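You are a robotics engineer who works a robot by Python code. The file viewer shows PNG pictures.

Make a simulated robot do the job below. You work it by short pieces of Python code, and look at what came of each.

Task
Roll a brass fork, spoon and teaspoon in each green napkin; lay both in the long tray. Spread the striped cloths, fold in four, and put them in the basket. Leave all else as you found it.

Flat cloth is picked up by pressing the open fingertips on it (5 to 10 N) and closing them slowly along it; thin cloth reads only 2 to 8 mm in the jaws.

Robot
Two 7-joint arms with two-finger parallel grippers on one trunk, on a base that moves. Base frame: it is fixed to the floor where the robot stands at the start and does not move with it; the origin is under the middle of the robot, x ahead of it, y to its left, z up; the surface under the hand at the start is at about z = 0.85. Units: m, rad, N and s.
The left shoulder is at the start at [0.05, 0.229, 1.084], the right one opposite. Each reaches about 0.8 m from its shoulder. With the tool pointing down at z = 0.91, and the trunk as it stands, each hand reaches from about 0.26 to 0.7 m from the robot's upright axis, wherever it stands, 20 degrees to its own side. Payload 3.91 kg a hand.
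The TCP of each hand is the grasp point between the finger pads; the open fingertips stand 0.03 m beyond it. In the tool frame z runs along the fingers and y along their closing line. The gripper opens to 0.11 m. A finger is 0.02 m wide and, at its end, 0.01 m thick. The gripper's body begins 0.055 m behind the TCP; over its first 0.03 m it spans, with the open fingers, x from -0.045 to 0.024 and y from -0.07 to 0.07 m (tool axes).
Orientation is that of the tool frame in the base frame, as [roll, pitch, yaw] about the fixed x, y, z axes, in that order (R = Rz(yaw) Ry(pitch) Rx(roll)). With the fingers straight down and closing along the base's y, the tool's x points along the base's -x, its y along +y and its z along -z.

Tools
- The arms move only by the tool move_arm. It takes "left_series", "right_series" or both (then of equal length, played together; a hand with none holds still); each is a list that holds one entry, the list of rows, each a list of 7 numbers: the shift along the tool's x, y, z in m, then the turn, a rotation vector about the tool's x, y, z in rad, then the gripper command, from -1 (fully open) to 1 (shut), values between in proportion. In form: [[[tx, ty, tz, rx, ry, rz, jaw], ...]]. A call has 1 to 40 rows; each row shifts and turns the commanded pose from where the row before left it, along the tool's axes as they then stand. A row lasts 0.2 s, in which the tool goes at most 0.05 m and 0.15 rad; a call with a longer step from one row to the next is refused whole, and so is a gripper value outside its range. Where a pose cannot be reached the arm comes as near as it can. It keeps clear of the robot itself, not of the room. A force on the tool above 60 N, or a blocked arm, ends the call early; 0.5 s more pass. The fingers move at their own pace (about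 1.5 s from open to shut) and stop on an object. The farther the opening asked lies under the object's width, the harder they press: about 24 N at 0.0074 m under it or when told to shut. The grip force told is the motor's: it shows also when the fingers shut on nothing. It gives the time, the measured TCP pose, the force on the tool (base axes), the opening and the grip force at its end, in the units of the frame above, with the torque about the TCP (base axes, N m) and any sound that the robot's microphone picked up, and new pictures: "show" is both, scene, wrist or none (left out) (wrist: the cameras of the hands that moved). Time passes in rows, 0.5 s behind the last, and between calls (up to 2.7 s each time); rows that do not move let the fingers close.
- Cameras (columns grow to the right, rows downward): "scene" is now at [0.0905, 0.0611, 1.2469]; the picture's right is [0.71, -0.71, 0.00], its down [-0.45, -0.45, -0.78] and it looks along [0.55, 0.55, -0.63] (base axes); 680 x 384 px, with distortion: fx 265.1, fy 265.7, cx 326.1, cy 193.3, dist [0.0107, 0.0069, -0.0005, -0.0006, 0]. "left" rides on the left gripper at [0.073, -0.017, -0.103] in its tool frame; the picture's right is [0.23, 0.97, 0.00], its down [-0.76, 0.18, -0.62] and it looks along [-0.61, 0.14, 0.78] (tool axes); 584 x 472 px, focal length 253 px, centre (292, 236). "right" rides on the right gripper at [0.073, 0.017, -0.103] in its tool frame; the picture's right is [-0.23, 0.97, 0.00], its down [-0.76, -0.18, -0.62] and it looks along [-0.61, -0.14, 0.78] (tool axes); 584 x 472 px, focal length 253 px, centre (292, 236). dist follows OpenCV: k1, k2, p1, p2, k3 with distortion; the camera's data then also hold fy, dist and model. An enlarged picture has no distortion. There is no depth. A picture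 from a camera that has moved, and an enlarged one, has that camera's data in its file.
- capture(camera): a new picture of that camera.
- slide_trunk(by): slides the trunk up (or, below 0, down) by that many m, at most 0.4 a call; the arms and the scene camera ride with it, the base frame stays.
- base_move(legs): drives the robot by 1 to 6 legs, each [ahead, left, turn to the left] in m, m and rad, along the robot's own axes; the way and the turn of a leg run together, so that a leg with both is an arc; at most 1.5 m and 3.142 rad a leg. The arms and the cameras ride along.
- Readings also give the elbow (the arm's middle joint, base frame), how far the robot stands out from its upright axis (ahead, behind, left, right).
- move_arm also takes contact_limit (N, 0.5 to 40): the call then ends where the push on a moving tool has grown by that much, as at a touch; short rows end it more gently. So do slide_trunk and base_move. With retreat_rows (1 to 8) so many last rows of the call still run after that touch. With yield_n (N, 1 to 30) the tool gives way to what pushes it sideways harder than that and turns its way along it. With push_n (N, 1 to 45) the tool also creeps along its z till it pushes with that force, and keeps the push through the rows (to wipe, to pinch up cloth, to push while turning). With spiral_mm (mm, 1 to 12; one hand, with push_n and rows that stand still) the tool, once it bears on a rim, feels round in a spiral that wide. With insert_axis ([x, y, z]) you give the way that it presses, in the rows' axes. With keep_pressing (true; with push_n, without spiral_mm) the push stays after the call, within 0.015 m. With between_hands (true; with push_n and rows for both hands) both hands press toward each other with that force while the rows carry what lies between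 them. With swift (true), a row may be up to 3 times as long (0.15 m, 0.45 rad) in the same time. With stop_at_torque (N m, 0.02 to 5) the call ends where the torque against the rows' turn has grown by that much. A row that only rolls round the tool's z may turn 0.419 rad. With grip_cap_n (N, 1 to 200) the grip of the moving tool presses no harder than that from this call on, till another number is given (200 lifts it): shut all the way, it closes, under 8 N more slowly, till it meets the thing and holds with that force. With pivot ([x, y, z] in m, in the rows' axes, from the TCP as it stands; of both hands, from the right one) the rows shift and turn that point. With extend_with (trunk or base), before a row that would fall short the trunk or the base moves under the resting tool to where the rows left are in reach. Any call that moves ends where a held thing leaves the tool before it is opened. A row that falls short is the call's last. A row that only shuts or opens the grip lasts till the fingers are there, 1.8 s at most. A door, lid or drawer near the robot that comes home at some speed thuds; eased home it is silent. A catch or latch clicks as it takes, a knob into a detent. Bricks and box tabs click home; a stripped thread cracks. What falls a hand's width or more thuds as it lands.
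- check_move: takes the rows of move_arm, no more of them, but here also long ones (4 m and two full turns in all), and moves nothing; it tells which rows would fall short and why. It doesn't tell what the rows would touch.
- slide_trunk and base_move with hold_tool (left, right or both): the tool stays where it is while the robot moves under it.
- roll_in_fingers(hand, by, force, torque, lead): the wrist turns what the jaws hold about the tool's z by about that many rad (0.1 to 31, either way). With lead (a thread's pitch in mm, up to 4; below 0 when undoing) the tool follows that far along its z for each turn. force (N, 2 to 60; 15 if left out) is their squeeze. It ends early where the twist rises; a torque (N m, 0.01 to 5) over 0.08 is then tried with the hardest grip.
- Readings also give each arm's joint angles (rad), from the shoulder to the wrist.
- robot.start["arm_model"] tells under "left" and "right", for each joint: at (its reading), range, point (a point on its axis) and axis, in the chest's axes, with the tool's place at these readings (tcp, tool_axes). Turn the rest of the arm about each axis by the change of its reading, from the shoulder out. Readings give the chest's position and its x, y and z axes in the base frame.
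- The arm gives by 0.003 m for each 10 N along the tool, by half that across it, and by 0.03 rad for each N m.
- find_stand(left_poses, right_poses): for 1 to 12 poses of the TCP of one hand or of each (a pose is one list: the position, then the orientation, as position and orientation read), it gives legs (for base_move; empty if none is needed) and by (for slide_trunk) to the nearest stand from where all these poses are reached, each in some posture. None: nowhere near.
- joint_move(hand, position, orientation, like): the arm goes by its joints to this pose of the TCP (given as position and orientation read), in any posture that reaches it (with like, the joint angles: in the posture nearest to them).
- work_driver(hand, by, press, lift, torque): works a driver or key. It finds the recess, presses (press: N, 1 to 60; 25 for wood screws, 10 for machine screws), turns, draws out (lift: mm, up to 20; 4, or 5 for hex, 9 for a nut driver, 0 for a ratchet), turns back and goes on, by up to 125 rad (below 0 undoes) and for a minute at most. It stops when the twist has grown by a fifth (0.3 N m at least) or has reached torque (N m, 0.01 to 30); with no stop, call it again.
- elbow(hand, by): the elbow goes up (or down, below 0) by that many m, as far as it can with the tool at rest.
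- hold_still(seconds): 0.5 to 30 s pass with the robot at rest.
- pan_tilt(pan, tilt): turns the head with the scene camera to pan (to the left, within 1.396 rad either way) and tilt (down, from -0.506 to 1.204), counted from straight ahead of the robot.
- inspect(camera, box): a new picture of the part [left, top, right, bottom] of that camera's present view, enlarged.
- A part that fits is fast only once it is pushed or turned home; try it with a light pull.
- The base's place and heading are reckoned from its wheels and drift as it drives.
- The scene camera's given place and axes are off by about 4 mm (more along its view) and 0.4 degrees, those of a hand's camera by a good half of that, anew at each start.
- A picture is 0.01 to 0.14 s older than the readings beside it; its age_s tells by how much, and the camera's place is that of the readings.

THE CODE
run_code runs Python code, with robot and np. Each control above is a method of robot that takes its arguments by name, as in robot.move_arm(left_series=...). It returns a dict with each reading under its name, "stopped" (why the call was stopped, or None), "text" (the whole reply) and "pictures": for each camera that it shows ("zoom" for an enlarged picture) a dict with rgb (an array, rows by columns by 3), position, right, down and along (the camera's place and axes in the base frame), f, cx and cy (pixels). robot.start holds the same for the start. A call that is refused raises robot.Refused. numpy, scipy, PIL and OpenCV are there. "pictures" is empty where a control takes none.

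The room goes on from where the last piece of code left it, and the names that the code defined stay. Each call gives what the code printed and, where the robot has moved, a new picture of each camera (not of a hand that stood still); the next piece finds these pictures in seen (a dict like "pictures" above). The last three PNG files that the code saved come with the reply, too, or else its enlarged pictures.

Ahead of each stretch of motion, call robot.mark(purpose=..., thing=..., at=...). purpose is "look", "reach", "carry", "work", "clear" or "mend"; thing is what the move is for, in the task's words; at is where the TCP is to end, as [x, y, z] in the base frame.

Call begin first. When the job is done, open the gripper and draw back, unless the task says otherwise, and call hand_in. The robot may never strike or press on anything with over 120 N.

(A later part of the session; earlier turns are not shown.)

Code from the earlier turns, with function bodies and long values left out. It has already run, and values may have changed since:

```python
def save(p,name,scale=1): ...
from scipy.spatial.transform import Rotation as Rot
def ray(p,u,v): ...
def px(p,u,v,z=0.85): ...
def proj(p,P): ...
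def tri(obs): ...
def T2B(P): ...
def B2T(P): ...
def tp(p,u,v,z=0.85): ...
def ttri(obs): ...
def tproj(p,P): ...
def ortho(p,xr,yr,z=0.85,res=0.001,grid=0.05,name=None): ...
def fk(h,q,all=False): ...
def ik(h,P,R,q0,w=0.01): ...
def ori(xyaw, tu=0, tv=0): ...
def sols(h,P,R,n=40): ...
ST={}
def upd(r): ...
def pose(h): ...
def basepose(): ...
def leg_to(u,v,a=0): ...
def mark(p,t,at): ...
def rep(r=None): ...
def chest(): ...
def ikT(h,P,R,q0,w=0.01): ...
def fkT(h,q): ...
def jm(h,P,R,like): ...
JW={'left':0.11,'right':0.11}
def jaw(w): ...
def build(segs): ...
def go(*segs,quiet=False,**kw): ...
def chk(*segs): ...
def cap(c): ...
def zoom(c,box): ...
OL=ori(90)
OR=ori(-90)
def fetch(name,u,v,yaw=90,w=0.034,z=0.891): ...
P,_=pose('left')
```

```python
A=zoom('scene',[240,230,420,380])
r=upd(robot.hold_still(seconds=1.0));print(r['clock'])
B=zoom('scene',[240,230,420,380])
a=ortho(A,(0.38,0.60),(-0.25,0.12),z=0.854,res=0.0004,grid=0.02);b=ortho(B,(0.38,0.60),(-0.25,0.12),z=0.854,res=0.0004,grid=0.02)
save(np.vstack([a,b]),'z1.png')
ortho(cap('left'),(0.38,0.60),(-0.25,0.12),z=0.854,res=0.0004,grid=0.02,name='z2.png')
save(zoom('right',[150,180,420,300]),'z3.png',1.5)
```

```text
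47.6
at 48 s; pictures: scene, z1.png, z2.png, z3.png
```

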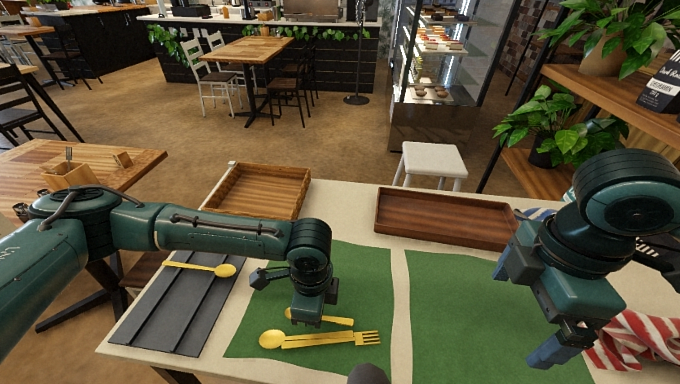

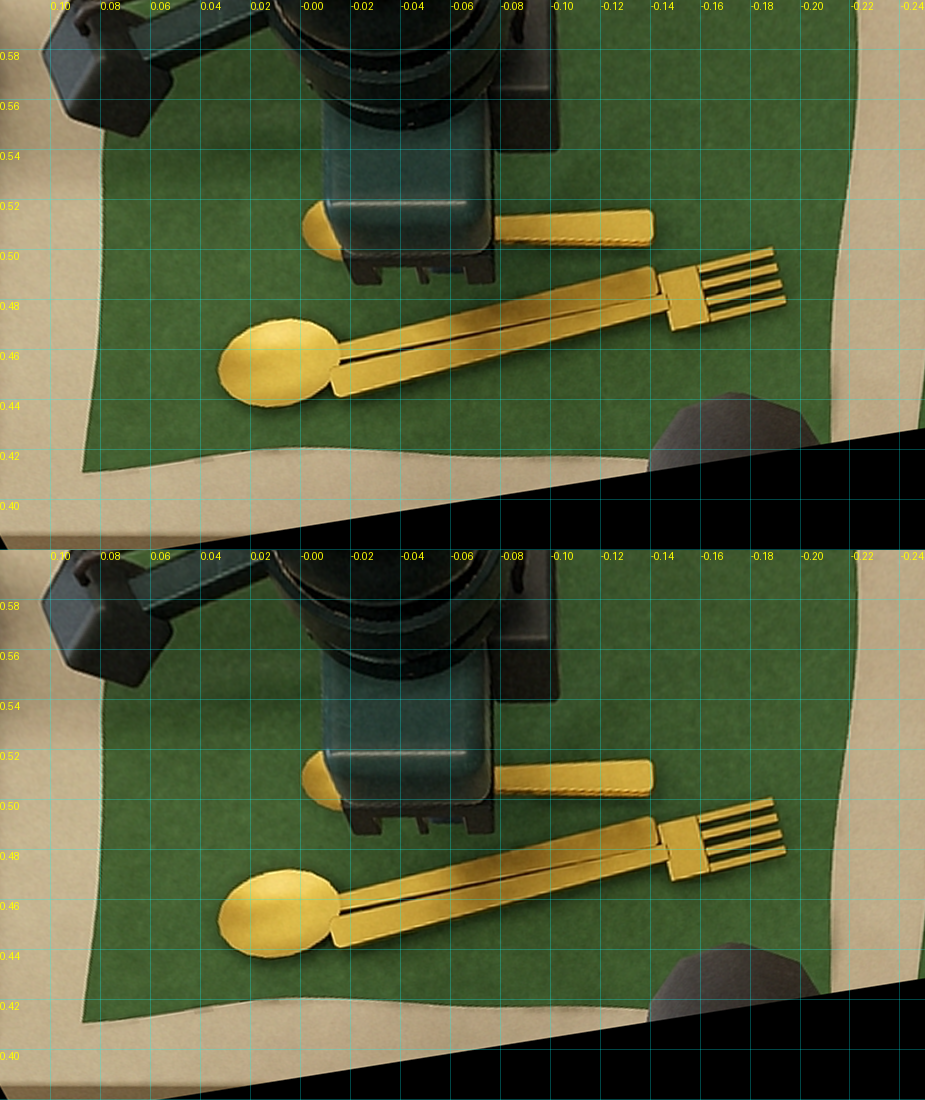

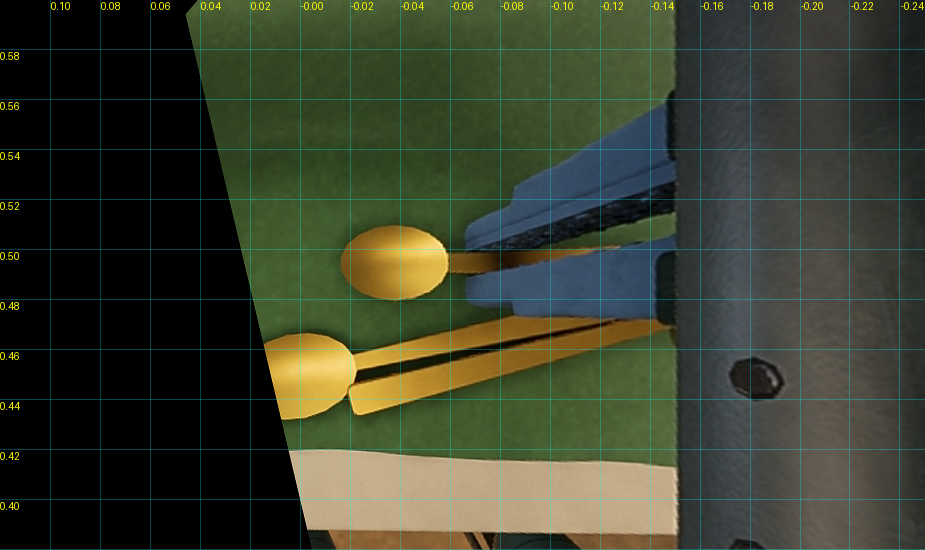

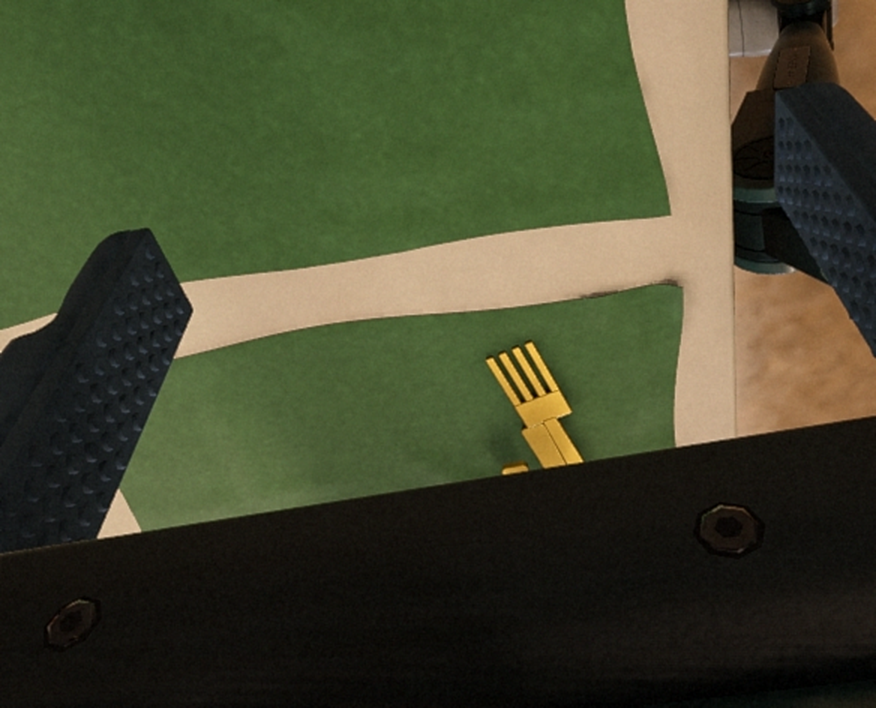

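```python
mark('carry','brass teaspoon',[0.509,-0.072,0.881])
r=go(dict(L=((0.509,-0.072,0.888),ori(87)),n=3),dict(L=((0.509,-0.072,0.8815),),n=2),quiet=True)
mark('clear','brass teaspoon',[0.509,-0.072,0.90])
go(dict(L=(None,None,0.016),n=3),dict(L=((0.508,-0.071,0.902),),n=2),quiet=True)
mark('mend','brass fork and spoon',[0.462,-0.035,0.882])
r=go(dict(L=((0.425,-0.035,0.902),OL,0.008),n=3),dict(L=((0.422,-0.035,0.882),),n=2))
save(zoom('left',[150,0,420,280]),'z1.png',1.5)
B=zoom('scene',[240,230,420,380]);ortho(B,(0.38,0.60),(-0.25,0.12),z=0.854,res=0.0004,grid=0.02,name='z2.png');
```

```text
left [ 0.4217 -0.0352  0.8834] xyaw 90 z [-0.  0. -1.] w 0.007 g 0.0 F [0.  0.  3.5] q [ 1.17  0.65 -1.74  2.23  1.06 -1.45  0.06]
right [ 0.4802 -0.3604  1.05  ] xyaw -90 z [ 0.  0. -1.] w 0.1099 g 0.1 F [ 0.   0.3 -0.1] q [ 1.56  1.09 -1.5   2.29  1.61 -1.62 -0.36]
  > left joints allow a turn about the tool's z of: [3.491, -3.316]
at 52 s; pictures: scene, left, z1.png, z2.png
```

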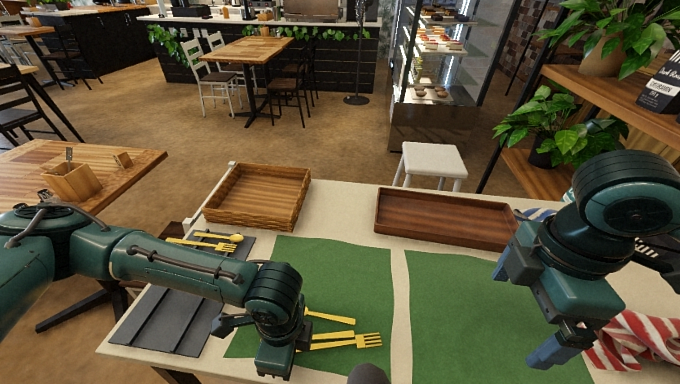

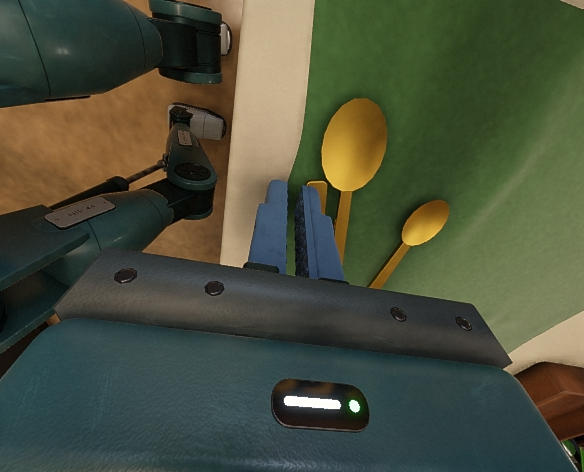

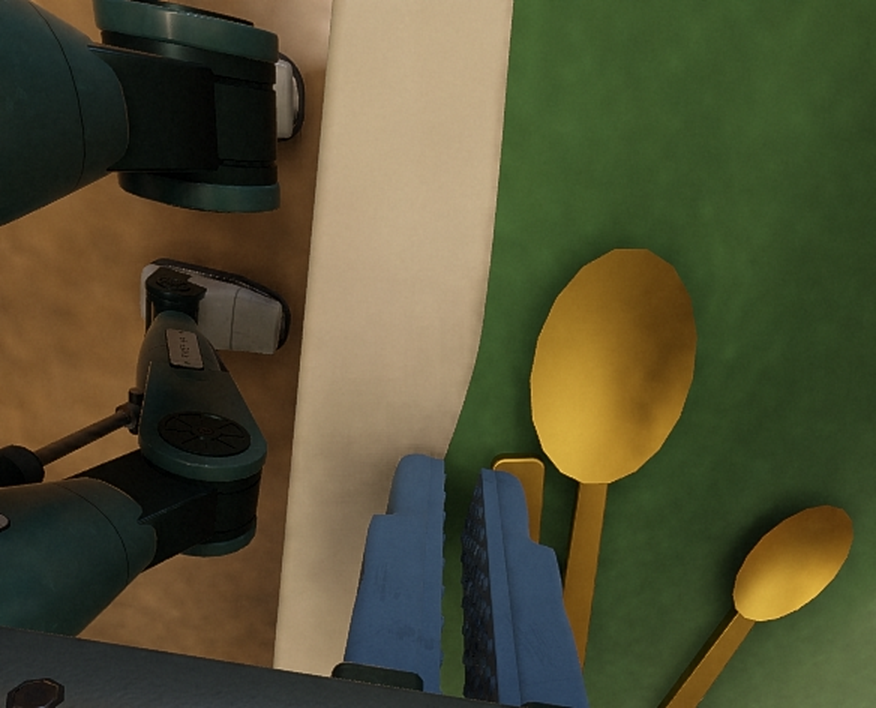

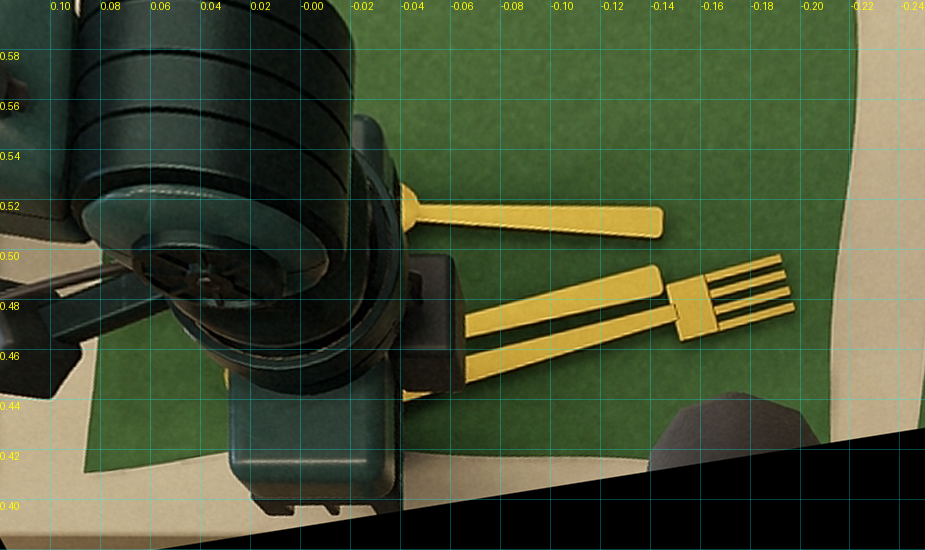

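```python
mark('mend','brass fork and spoon',[0.462,-0.04,0.881])
r=go(dict(L=((0.421,-0.036,0.887),OL),n=1),dict(L=((0.411,-0.04,0.887),),n=1),dict(L=((0.411,-0.04,0.8812),),n=2),dict(L=((0.458,-0.04,0.8812),),n=8))
save(zoom('left',[150,0,420,280]),'z1.png',1.5)
B=zoom('scene',[240,230,420,380]);ortho(B,(0.38,0.60),(-0.25,0.12),z=0.854,res=0.0004,grid=0.02,name='z2.png');
```

```text
left [ 0.4578 -0.0401  0.8801] xyaw 90 z [ 0. -0. -1.] w 0.007 g 0.1 F [-0.5  0.1  0. ] q [ 1.18  0.62 -1.71  2.12  1.1  -1.44 -0.03]
right [ 0.4803 -0.3603  1.05  ] xyaw -90 z [ 0.  0. -1.] w 0.1099 g 0.0 F [-0.1  0.4 -0.1] q [ 1.56  1.09 -1.5   2.29  1.61 -1.62 -0.36]
  > left joints allow a turn about the tool's z of: [3.142, -3.491]
at 55 s; pictures: scene, left, z1.png, z2.png
```

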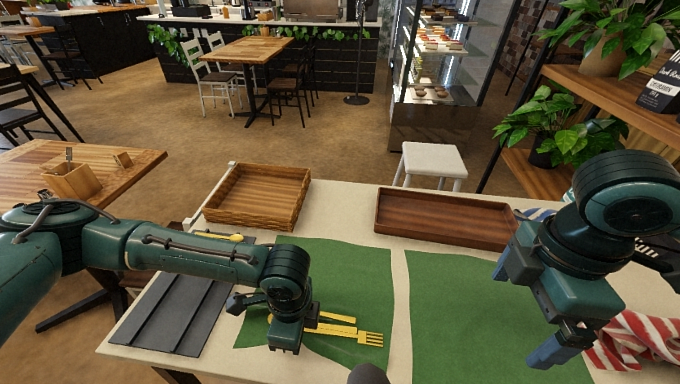

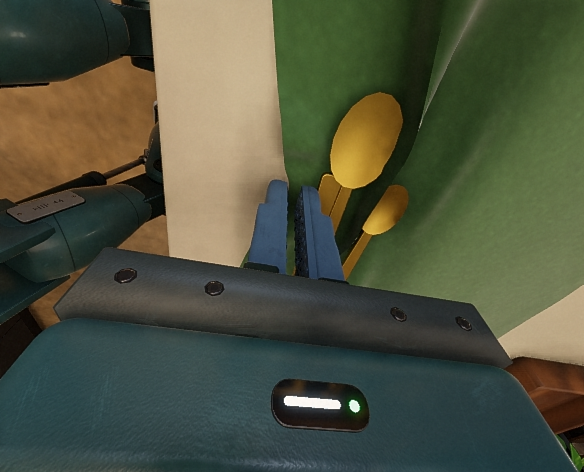

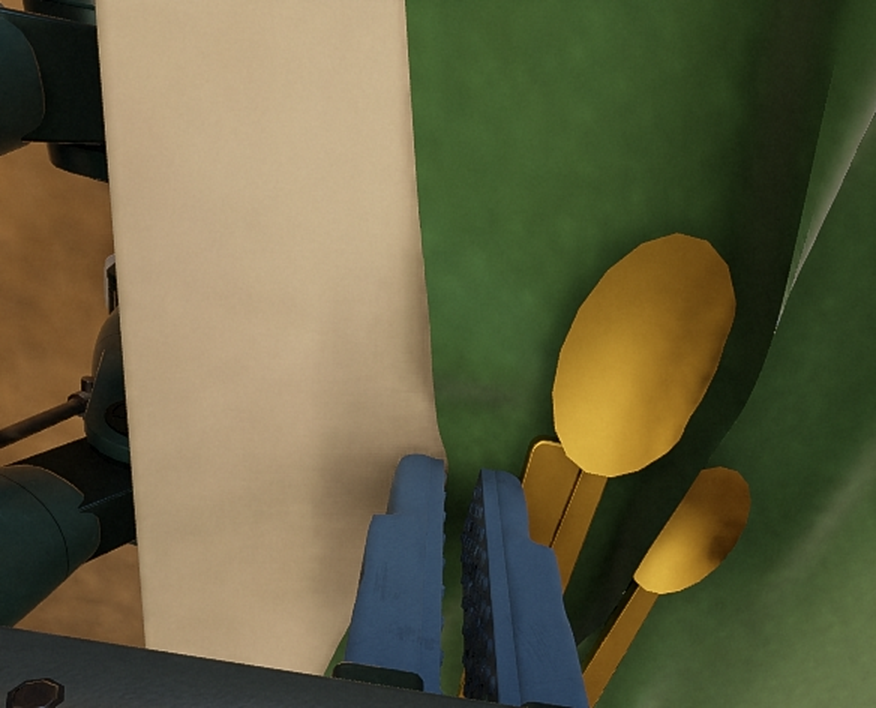

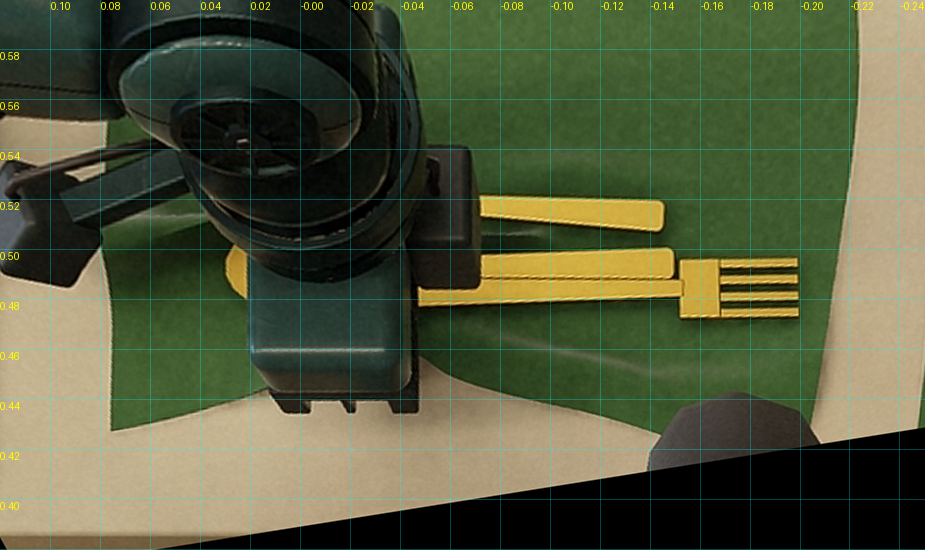

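```python
def cpose(h):
    P,R=pose(h);F=B2T(ST[h+'_wrist_force'])
    if np.linalg.norm(F)>2.0:
        f=R.T@F;P=P-R@(f*[0.00015,0.00015,0.0003])
    return P,R
_pose=pose
def build(segs):
    hs=[h for h,k in(('left','L'),('right','R')) if any(k in s for s in segs)]
    cur={h:[*cpose(h),JW[h]] for h in hs};rows={h:[] for h in hs}
    for s in segs:
        tg={};n=1
        for h in hs:
            t=s.get(h[0].upper(),(None,None,None));t=list(t)+[None]*(3-len(t))
            tg[h]=[np.array(t[i],float) if t[i] is not None else cur[h][i] for i in range(3)]
            d=np.linalg.norm(tg[h][0]-cur[h][0]);a=Rot.from_matrix(cur[h][1].T@tg[h][1]).magnitude()
            n=max(n,int(np.ceil(d/s.get('v',0.04)-1e-6)),int(np.ceil(a/0.14)))
        n=max(n,s.get('n',1))
        for h in hs:
            P0,R0,w0=cur[h];P1,R1,w1=tg[h];rv=Rot.from_matrix(R0.T@R1).as_rotvec()/n;R=R0
            for i in range(n):
                w=w0+(w1-w0)*(i+1)/n if s.get('ramp') else w1
                rows[h].append([*map(float,R.T@(P1-P0)/n),*map(float,rv),jaw(w)]);R=R@Rot.from_rotvec(rv).as_matrix()
            cur[h]=[P1,R1,float(w1)]
    return rows,cur
mark('mend','green napkin',[0.422,-0.04,0.878])
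r=go(dict(L=((0.457,-0.04,0.8778),OL),n=2),dict(L=((0.420,-0.04,0.8778),),n=7))
r=go(dict(L=((0.422,-0.04,0.895),OL),n=2),dict(L=((0.462,-0.075,0.915),ori(101),0.045),n=4))
save(zoom('left',[100,0,420,280]),'z1.png',1.5)
B=zoom('scene',[220,230,420,380]);ortho(B,(0.38,0.60),(-0.25,0.12),z=0.854,res=0.0004,grid=0.02,name='z2.png');
ortho(cap('left'),(0.38,0.60),(-0.25,0.12),z=0.853,res=0.0004,grid=0.02,name='z3.png');
```

```text
left [ 0.4219 -0.0406  0.8803] xyaw 91 z [ 0. -0. -1.] w 0.0074 g 0.5 F [1.2 0.3 4.9] q [ 1.14  0.63 -1.73  2.22  1.04 -1.46  0.08]
right [ 0.4802 -0.3604  1.05  ] xyaw -90 z [ 0.  0. -1.] w 0.1099 g 0.2 F [0.  0.1 0. ] q [ 1.56  1.09 -1.5   2.29  1.61 -1.62 -0.36]
  > left joints allow a turn about the tool's z of: [3.491, -3.316]
left [ 0.4607 -0.075   0.9139] xyaw 101 z [ 0.    0.01 -1.  ] w 0.0451 g 0.0 F [-0.4  0.4  0. ] q [ 1.22  0.5  -1.63  2.09  1.18 -1.53  0.21]
right [ 0.4803 -0.3603  1.05  ] xyaw -90 z [ 0.  0. -1.] w 0.1099 g 0.1 F [ 0.1  0.3 -0.3] q [ 1.56  1.09 -1.5   2.29  1.61 -1.62 -0.36]
  > left joints allow a turn about the tool's z of: [3.316, -2.967]
at 59 s; pictures: scene, left, z1.png, z2.png, z3.png
```

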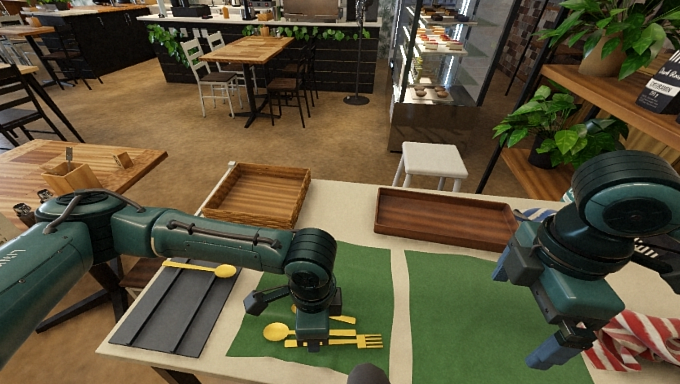

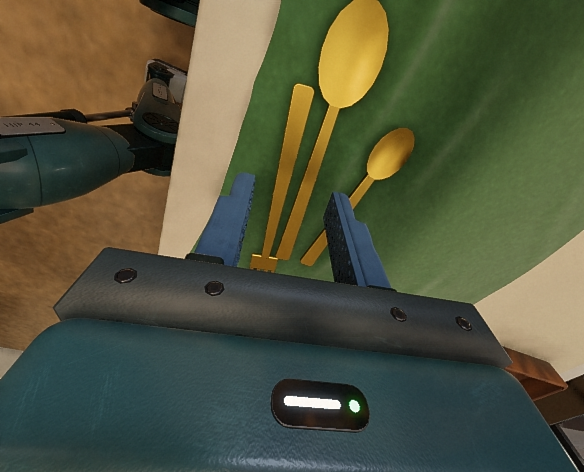

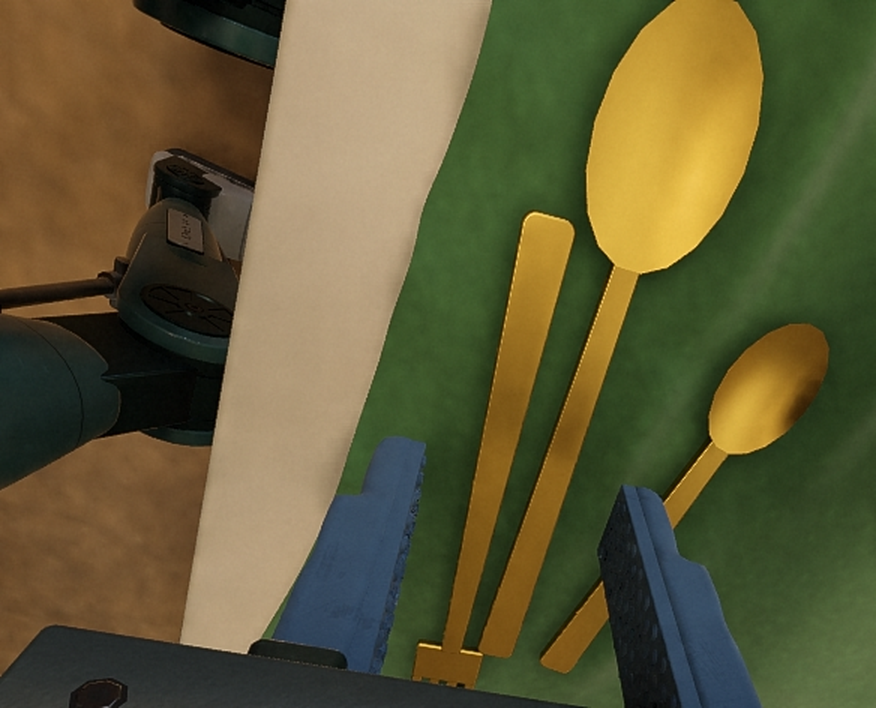

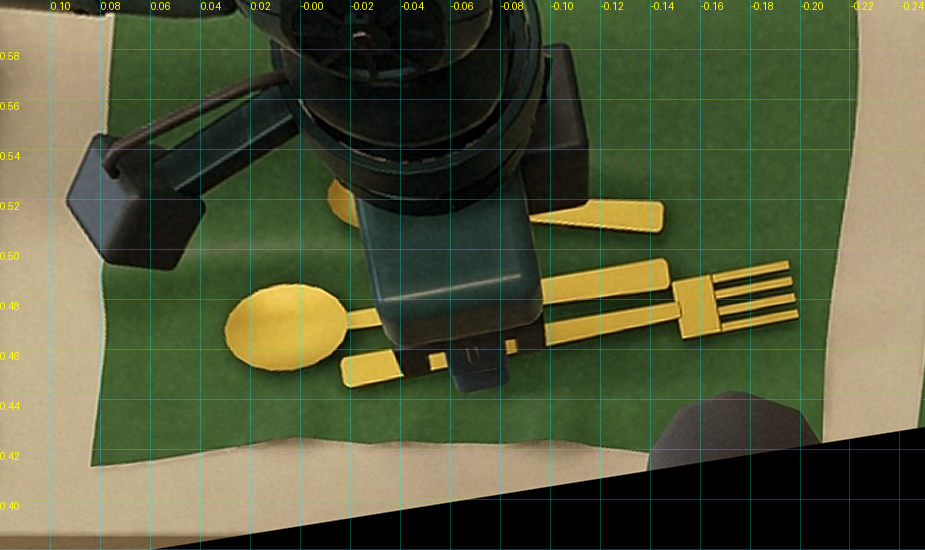

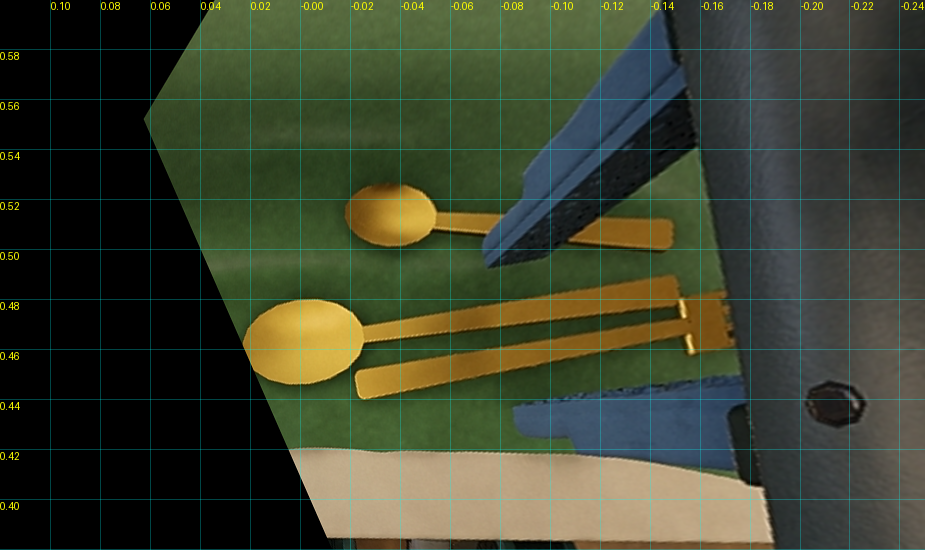

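```python
mark('mend','brass fork and spoon',[0.465,-0.078,0.8805])
r=go(dict(L=((0.465,-0.078,0.892),ori(99),0.039),n=3),dict(L=((0.465,-0.078,0.8805),),n=3))
r=go(dict(L=(None,None,0.0)),grip_cap_n=8)
r=go(dict(L=((0.467,-0.076,0.900),),n=3))
save(zoom('left',[150,0,420,280]),'z1.png',1.5)
B=zoom('scene',[220,230,420,380]);ortho(B,(0.38,0.60),(-0.25,0.12),z=0.854,res=0.0004,grid=0.02,name='z2.png');
```

```text
left [ 0.4653 -0.078   0.8802] xyaw 99 z [-0.01 -0.   -1.  ] w 0.0392 g 0.0 F [ 0.  -0.4  0.2] q [ 1.16  0.49 -1.67  2.02  1.12 -1.47  0.15]
right [ 0.4803 -0.3603  1.05  ] xyaw -90 z [ 0.  0. -1.] w 0.1099 g 0.1 F [-0.1  0.1 -0.2] q [ 1.56  1.09 -1.5   2.29  1.61 -1.62 -0.36]
  > left joints allow a turn about the tool's z of: [3.316, -3.316]
left [ 0.4652 -0.0781  0.8803] xyaw 99 z [-0.01 -0.   -1.  ] w 0.0196 g 6.2 F [-0.1 -0.4  0.3] q [ 1.16  0.49 -1.67  2.02  1.12 -1.47  0.15]
right [ 0.4803 -0.3603  1.05  ] xyaw -90 z [ 0.  0. -1.] w 0.1099 g 0.1 F [-0.1  0.4 -0.1] q [ 1.56  1.09 -1.5   2.29  1.61 -1.62 -0.36]
  > left joints allow a turn about the tool's z of: [3.316, -3.316]
left [ 0.4671 -0.0761  0.9003] xyaw 99 z [-0. -0. -1.] w 0.0196 g 6.2 F [-0.2 -0.2 -1. ] q [ 1.19  0.5  -1.64  2.05  1.16 -1.5   0.15]
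right [ 0.4803 -0.3603  1.05  ] xyaw -90 z [ 0.  0. -1.] w 0.1099 g 0.0 F [-0.   0.2 -0.3] q [ 1.56  1.09 -1.5   2.29  1.61 -1.62 -0.36]
  > left joints allow a turn about the tool's z of: [3.316, -3.142]
at 67 s; pictures: scene, left, z1.png, z2.png
```

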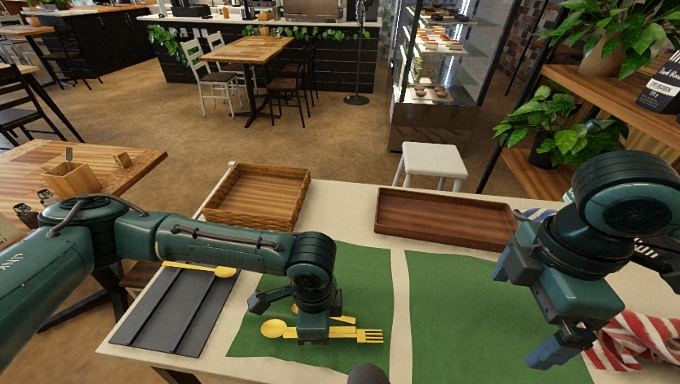

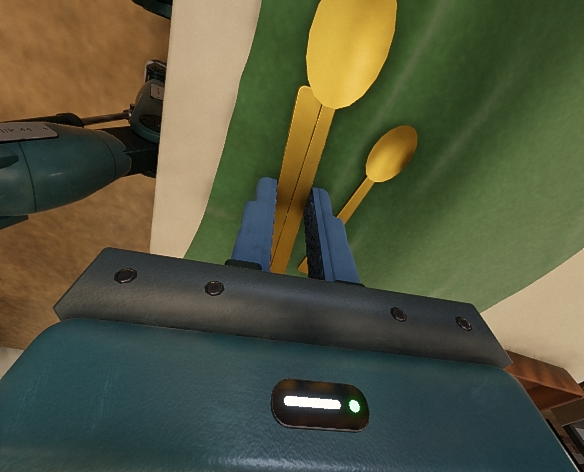

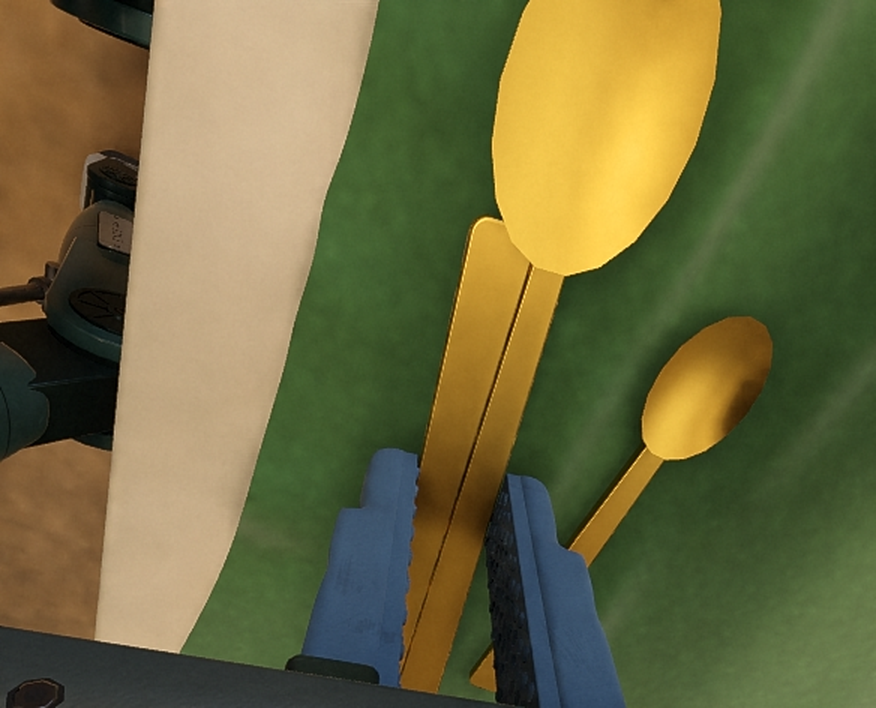

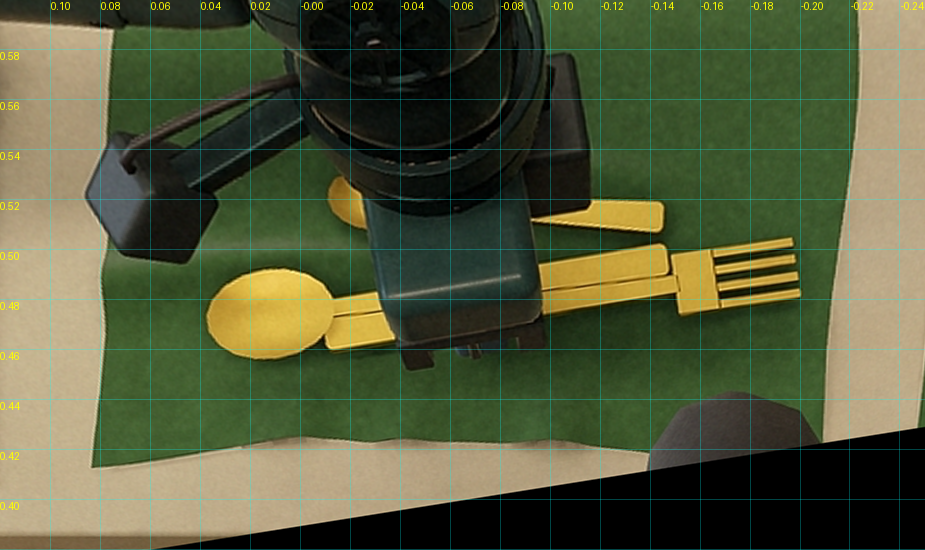

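```python
mark('mend','brass fork and spoon',[0.490,-0.058,0.884])
r=go(dict(L=((0.490,-0.058,0.893),ori(90)),n=4),quiet=True)
r=go(dict(L=((0.490,-0.058,0.8835),),n=4),contact_limit=1.5)
P,_=pose('left')
mark('clear','brass fork and spoon',P+[0,0,0.04])
r=go(dict(L=(P+[0,0,0.0005],None,0.028),n=4),dict(L=(P+[-0.005,0.005,0.04],),n=3))
save(zoom('left',[150,0,420,280]),'z1.png',1.5)
B=zoom('scene',[220,230,420,380]);ortho(B,(0.38,0.60),(-0.25,0.12),z=0.854,res=0.0004,grid=0.02,name='z2.png');
ortho(cap('left'),(0.38,0.60),(-0.25,0.12),z=0.853,res=0.0004,grid=0.02,name='z3.png');
```

```text
STOPPED: stopped in row 4 (left hand): the force on the tool changed by as much as was asked; the commanded pose now lies on the row's line, as far along as the tool got
left [ 0.4902 -0.0584  0.8846] xyaw 90 z [-0. -0. -1.] w 0.0196 g 7.1 F [-0.7  0.3  0.9] q [ 1.2   0.55 -1.66  1.98  1.16 -1.44 -0.1 ]
right [ 0.4802 -0.3603  1.05  ] xyaw -90 z [ 0.  0. -1.] w 0.1099 g 0.0 F [-0.1  0.1 -0.2] q [ 1.56  1.09 -1.5   2.29  1.61 -1.62 -0.36]
  > left joints allow a turn about the tool's z of: [2.967, -3.491]
  > stopped in row 4 (left hand): the force on the tool changed by as much as was asked; the commanded pose now lies on the row's line, as far along as the tool got
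left [ 0.485  -0.0537  0.9245] xyaw 90 z [-0. -0. -1.] w 0.0285 g 0.1 F [-0.2  0.1  0.1] q [ 1.25  0.58 -1.61  2.07  1.24 -1.51 -0.07]
right [ 0.4803 -0.3603  1.0499] xyaw -90 z [ 0.  0. -1.] w 0.1099 g 0.0 F [-0.3  0.4 -0.3] q [ 1.56  1.09 -1.5   2.29  1.61 -1.62 -0.36]
  > left joints allow a turn about the tool's z of: [2.967, -3.316]
at 72 s; pictures: scene, left, z1.png, z2.png, z3.png
```

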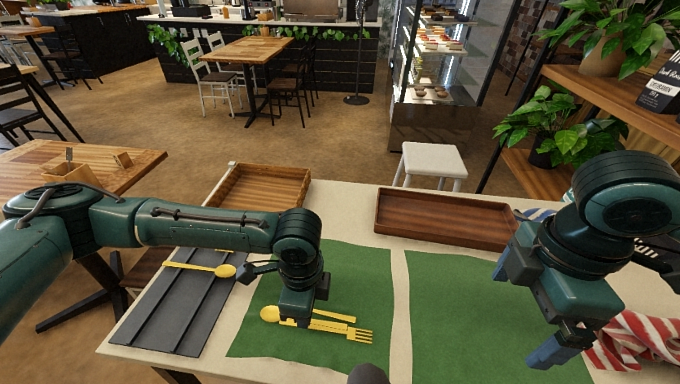

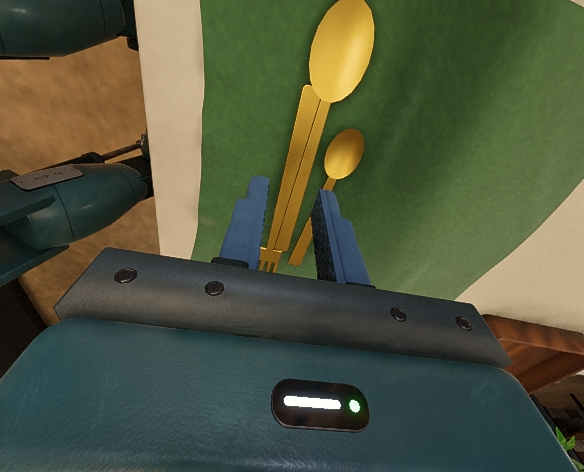

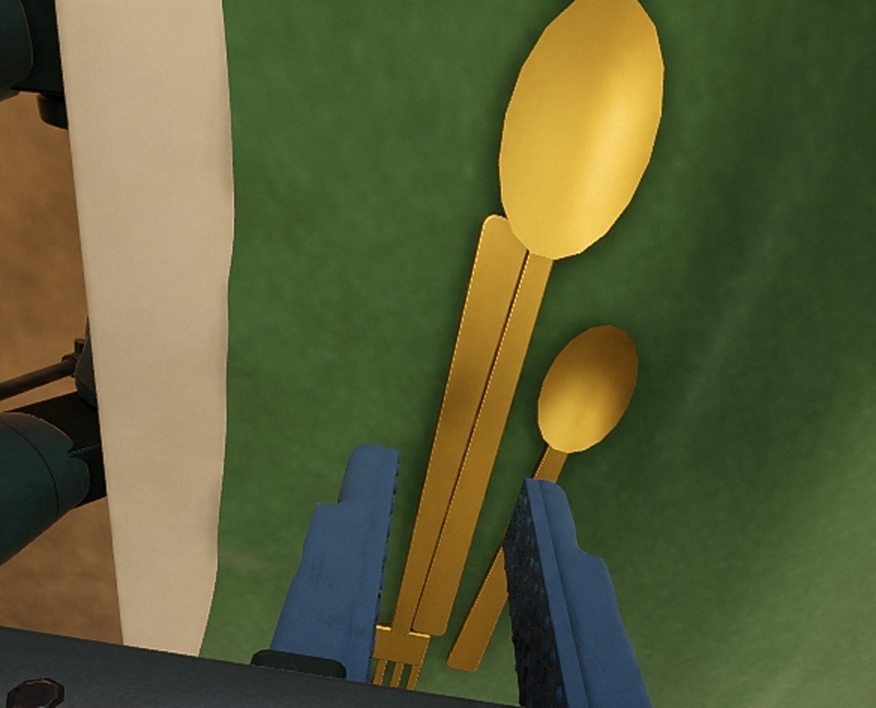

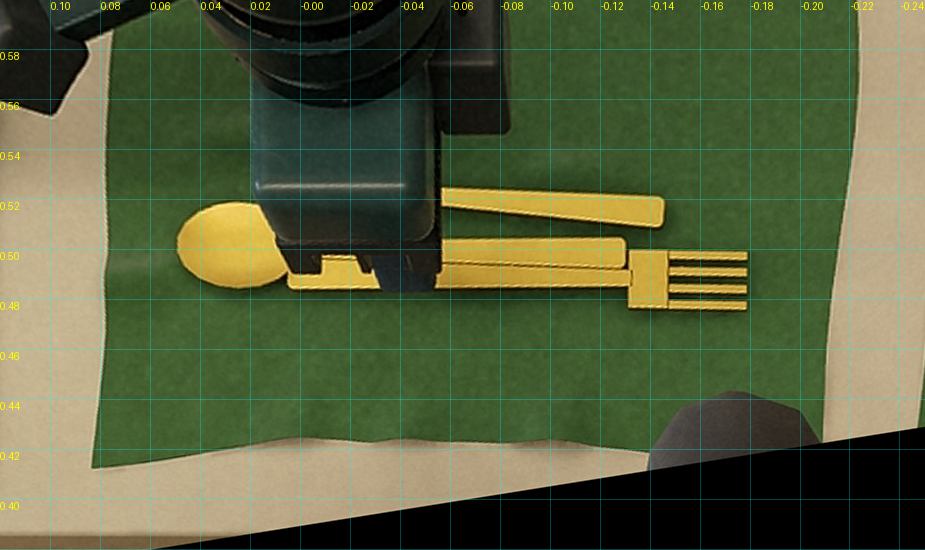

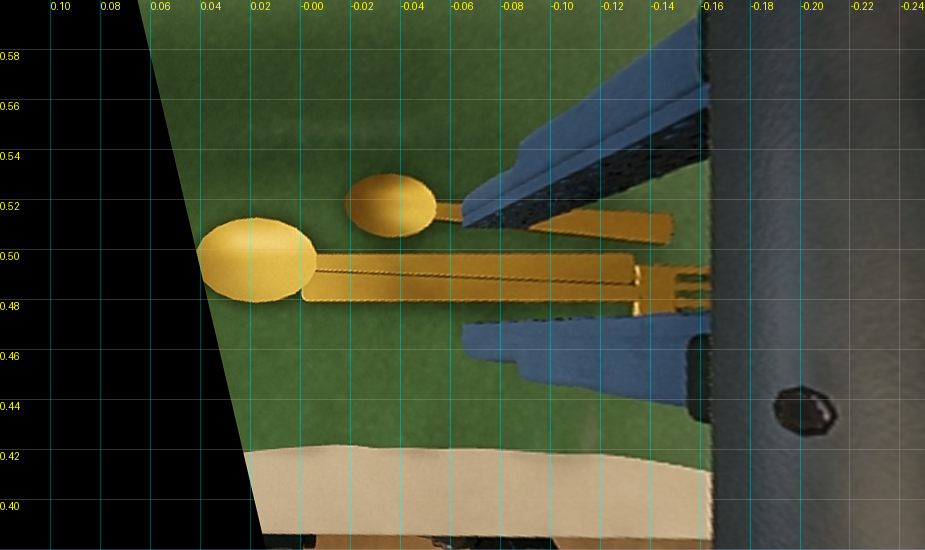

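```python
mark('reach','green napkin, near edge',[0.437,0.025,0.88])
r=go(dict(L=((0.45,0.025,0.925),OL,0.03),R=((0.435,-0.17,0.94),OR,0.03),v=0.035),dict(L=((0.437,0.025,0.90),),R=((0.432,-0.155,0.90),),n=3))
a=ortho(cap('left'),(0.38,0.60),(-0.25,0.12),z=0.85,res=0.0004,grid=0.02);b=ortho(cap('right'),(0.38,0.60),(-0.25,0.12),z=0.85,res=0.0004,grid=0.02)
save(np.vstack([a,b]),'z1.png')
```

```text
left [0.4366 0.0257 0.9001] xyaw 90 z [-0. -0. -1.] w 0.0285 g 0.1 F [-0.1 -0.2  0.3] q [ 1.17  0.88 -1.67  2.29  1.11 -1.44 -0.13]
right [ 0.4316 -0.1546  0.9   ] xyaw -90 z [-0. -0. -1.] w 0.0303 g 0.0 F [0.  0.1 0. ] q [ 1.26  0.33 -1.75  2.06  1.18 -1.48  0.21]
  > left joints allow a turn about the tool's z of: [2.967, -3.491]
  > right joints allow a turn about the tool's z of: [3.142, -3.316]
at 74 s; pictures: scene, right, left, z1.png
```

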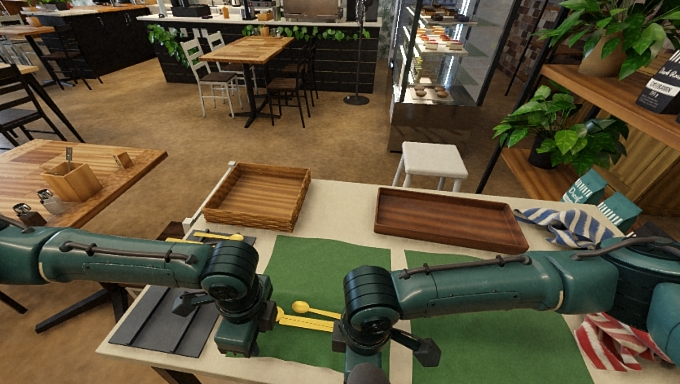

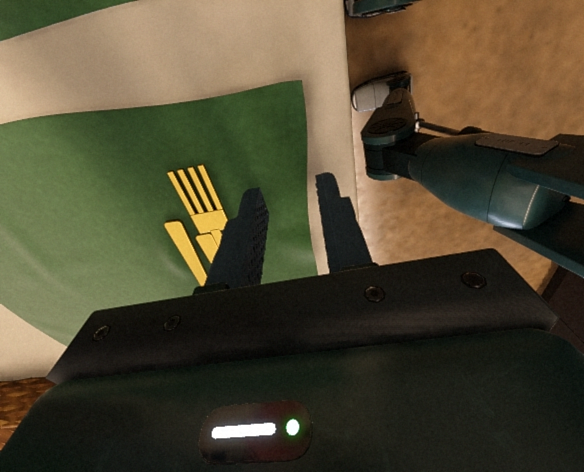

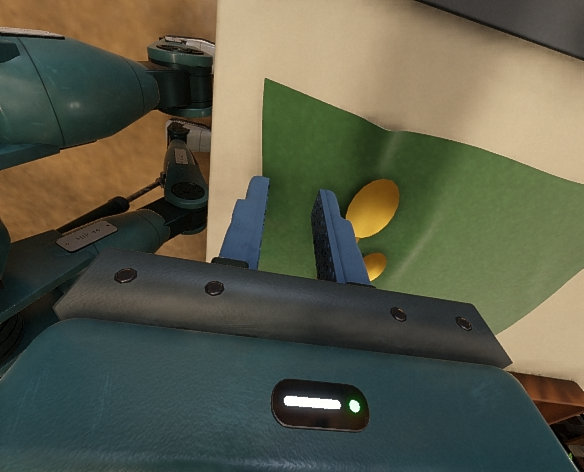

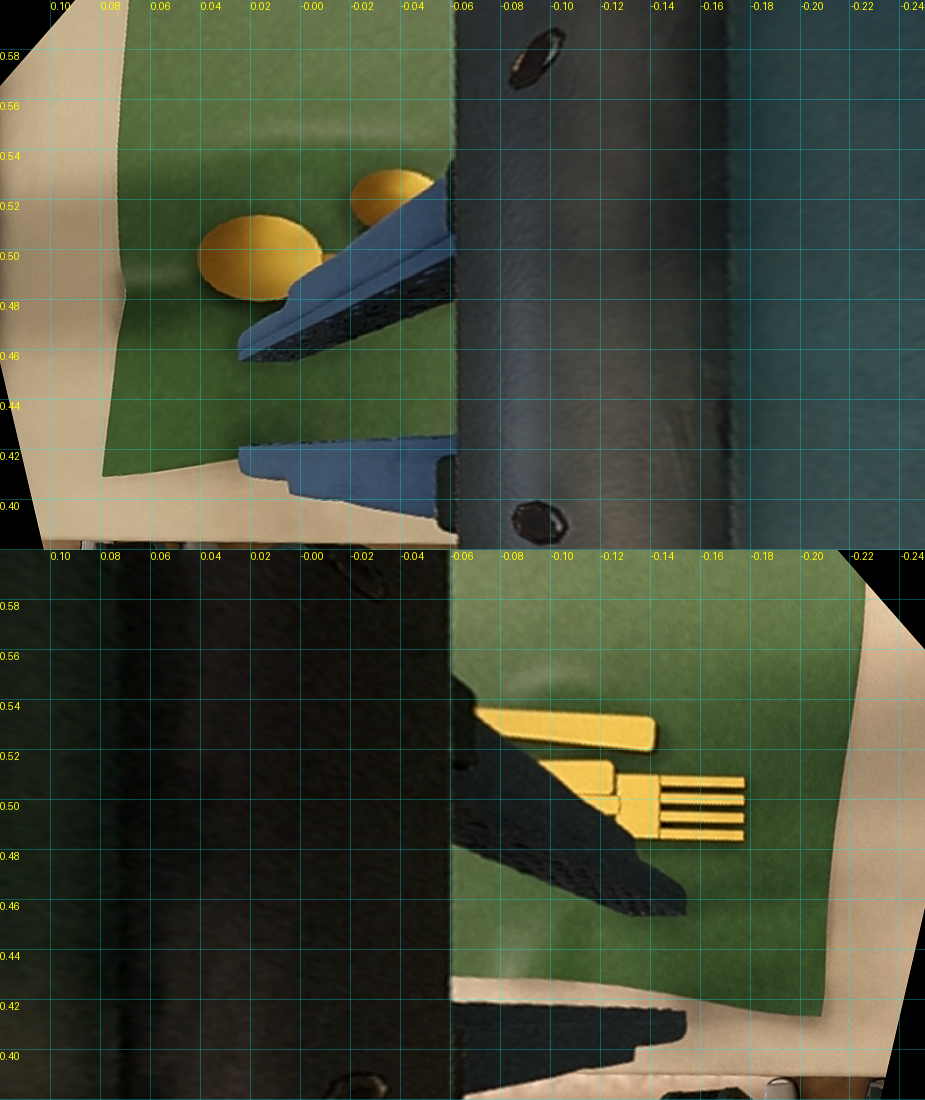

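```python
r=go(dict(L=((0.4355,0.025,0.888),None,0.031),R=((0.438,-0.155,0.891),None,0.031),n=2),quiet=True)
r=go(dict(L=(None,),R=(None,),n=6),push_n=6)
PL,_=cpose('left');PR,_=cpose('right')
r=go(dict(L=(PL+[0.010,0,0],None,0.0),R=(PR+[0.010,0,0],None,0.0),n=8,ramp=True),dict(L=(None,),R=(None,),n=3),push_n=6,grip_cap_n=15)
save(zoom('left',[150,40,450,280]),'z1.png',1.5);save(zoom('right',[130,40,430,280]),'z2.png',1.5)
```

```text
left [0.4366 0.0243 0.8801] xyaw 90 z [-0. -0. -1.] w 0.0307 g 0.1 F [0.8 0.1 5.3] q [ 1.13  0.87 -1.69  2.25  1.06 -1.4  -0.14]
right [ 0.4384 -0.1547  0.8837] xyaw -90 z [ 0. -0. -1.] w 0.0303 g 0.0 F [-0.2 -0.7  6.7] q [ 1.23  0.33 -1.77  2.02  1.14 -1.44  0.18]
  > left joints allow a turn about the tool's z of: [3.142, -3.665]
  > right joints allow a turn about the tool's z of: [3.316, -3.316]
left [0.4448 0.0243 0.8799] xyaw 90 z [ 0. -0. -1.] w 0.0019 g 14.6 F [-1.5 -0.2  5.1] q [ 1.13  0.86 -1.68  2.22  1.07 -1.4  -0.16]
right [ 0.4469 -0.1551  0.8837] xyaw -90 z [ 0.  0. -1.] w 0.0022 g 15.4 F [-1.   0.3  4.4] q [ 1.24  0.34 -1.76  2.    1.15 -1.43  0.15]
  > left joints allow a turn about the tool's z of: [2.967, -3.665]
  > right joints allow a turn about the tool's z of: [3.316, -3.316]
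at 80 s; pictures: scene, right, left, z1.png, z2.png
```

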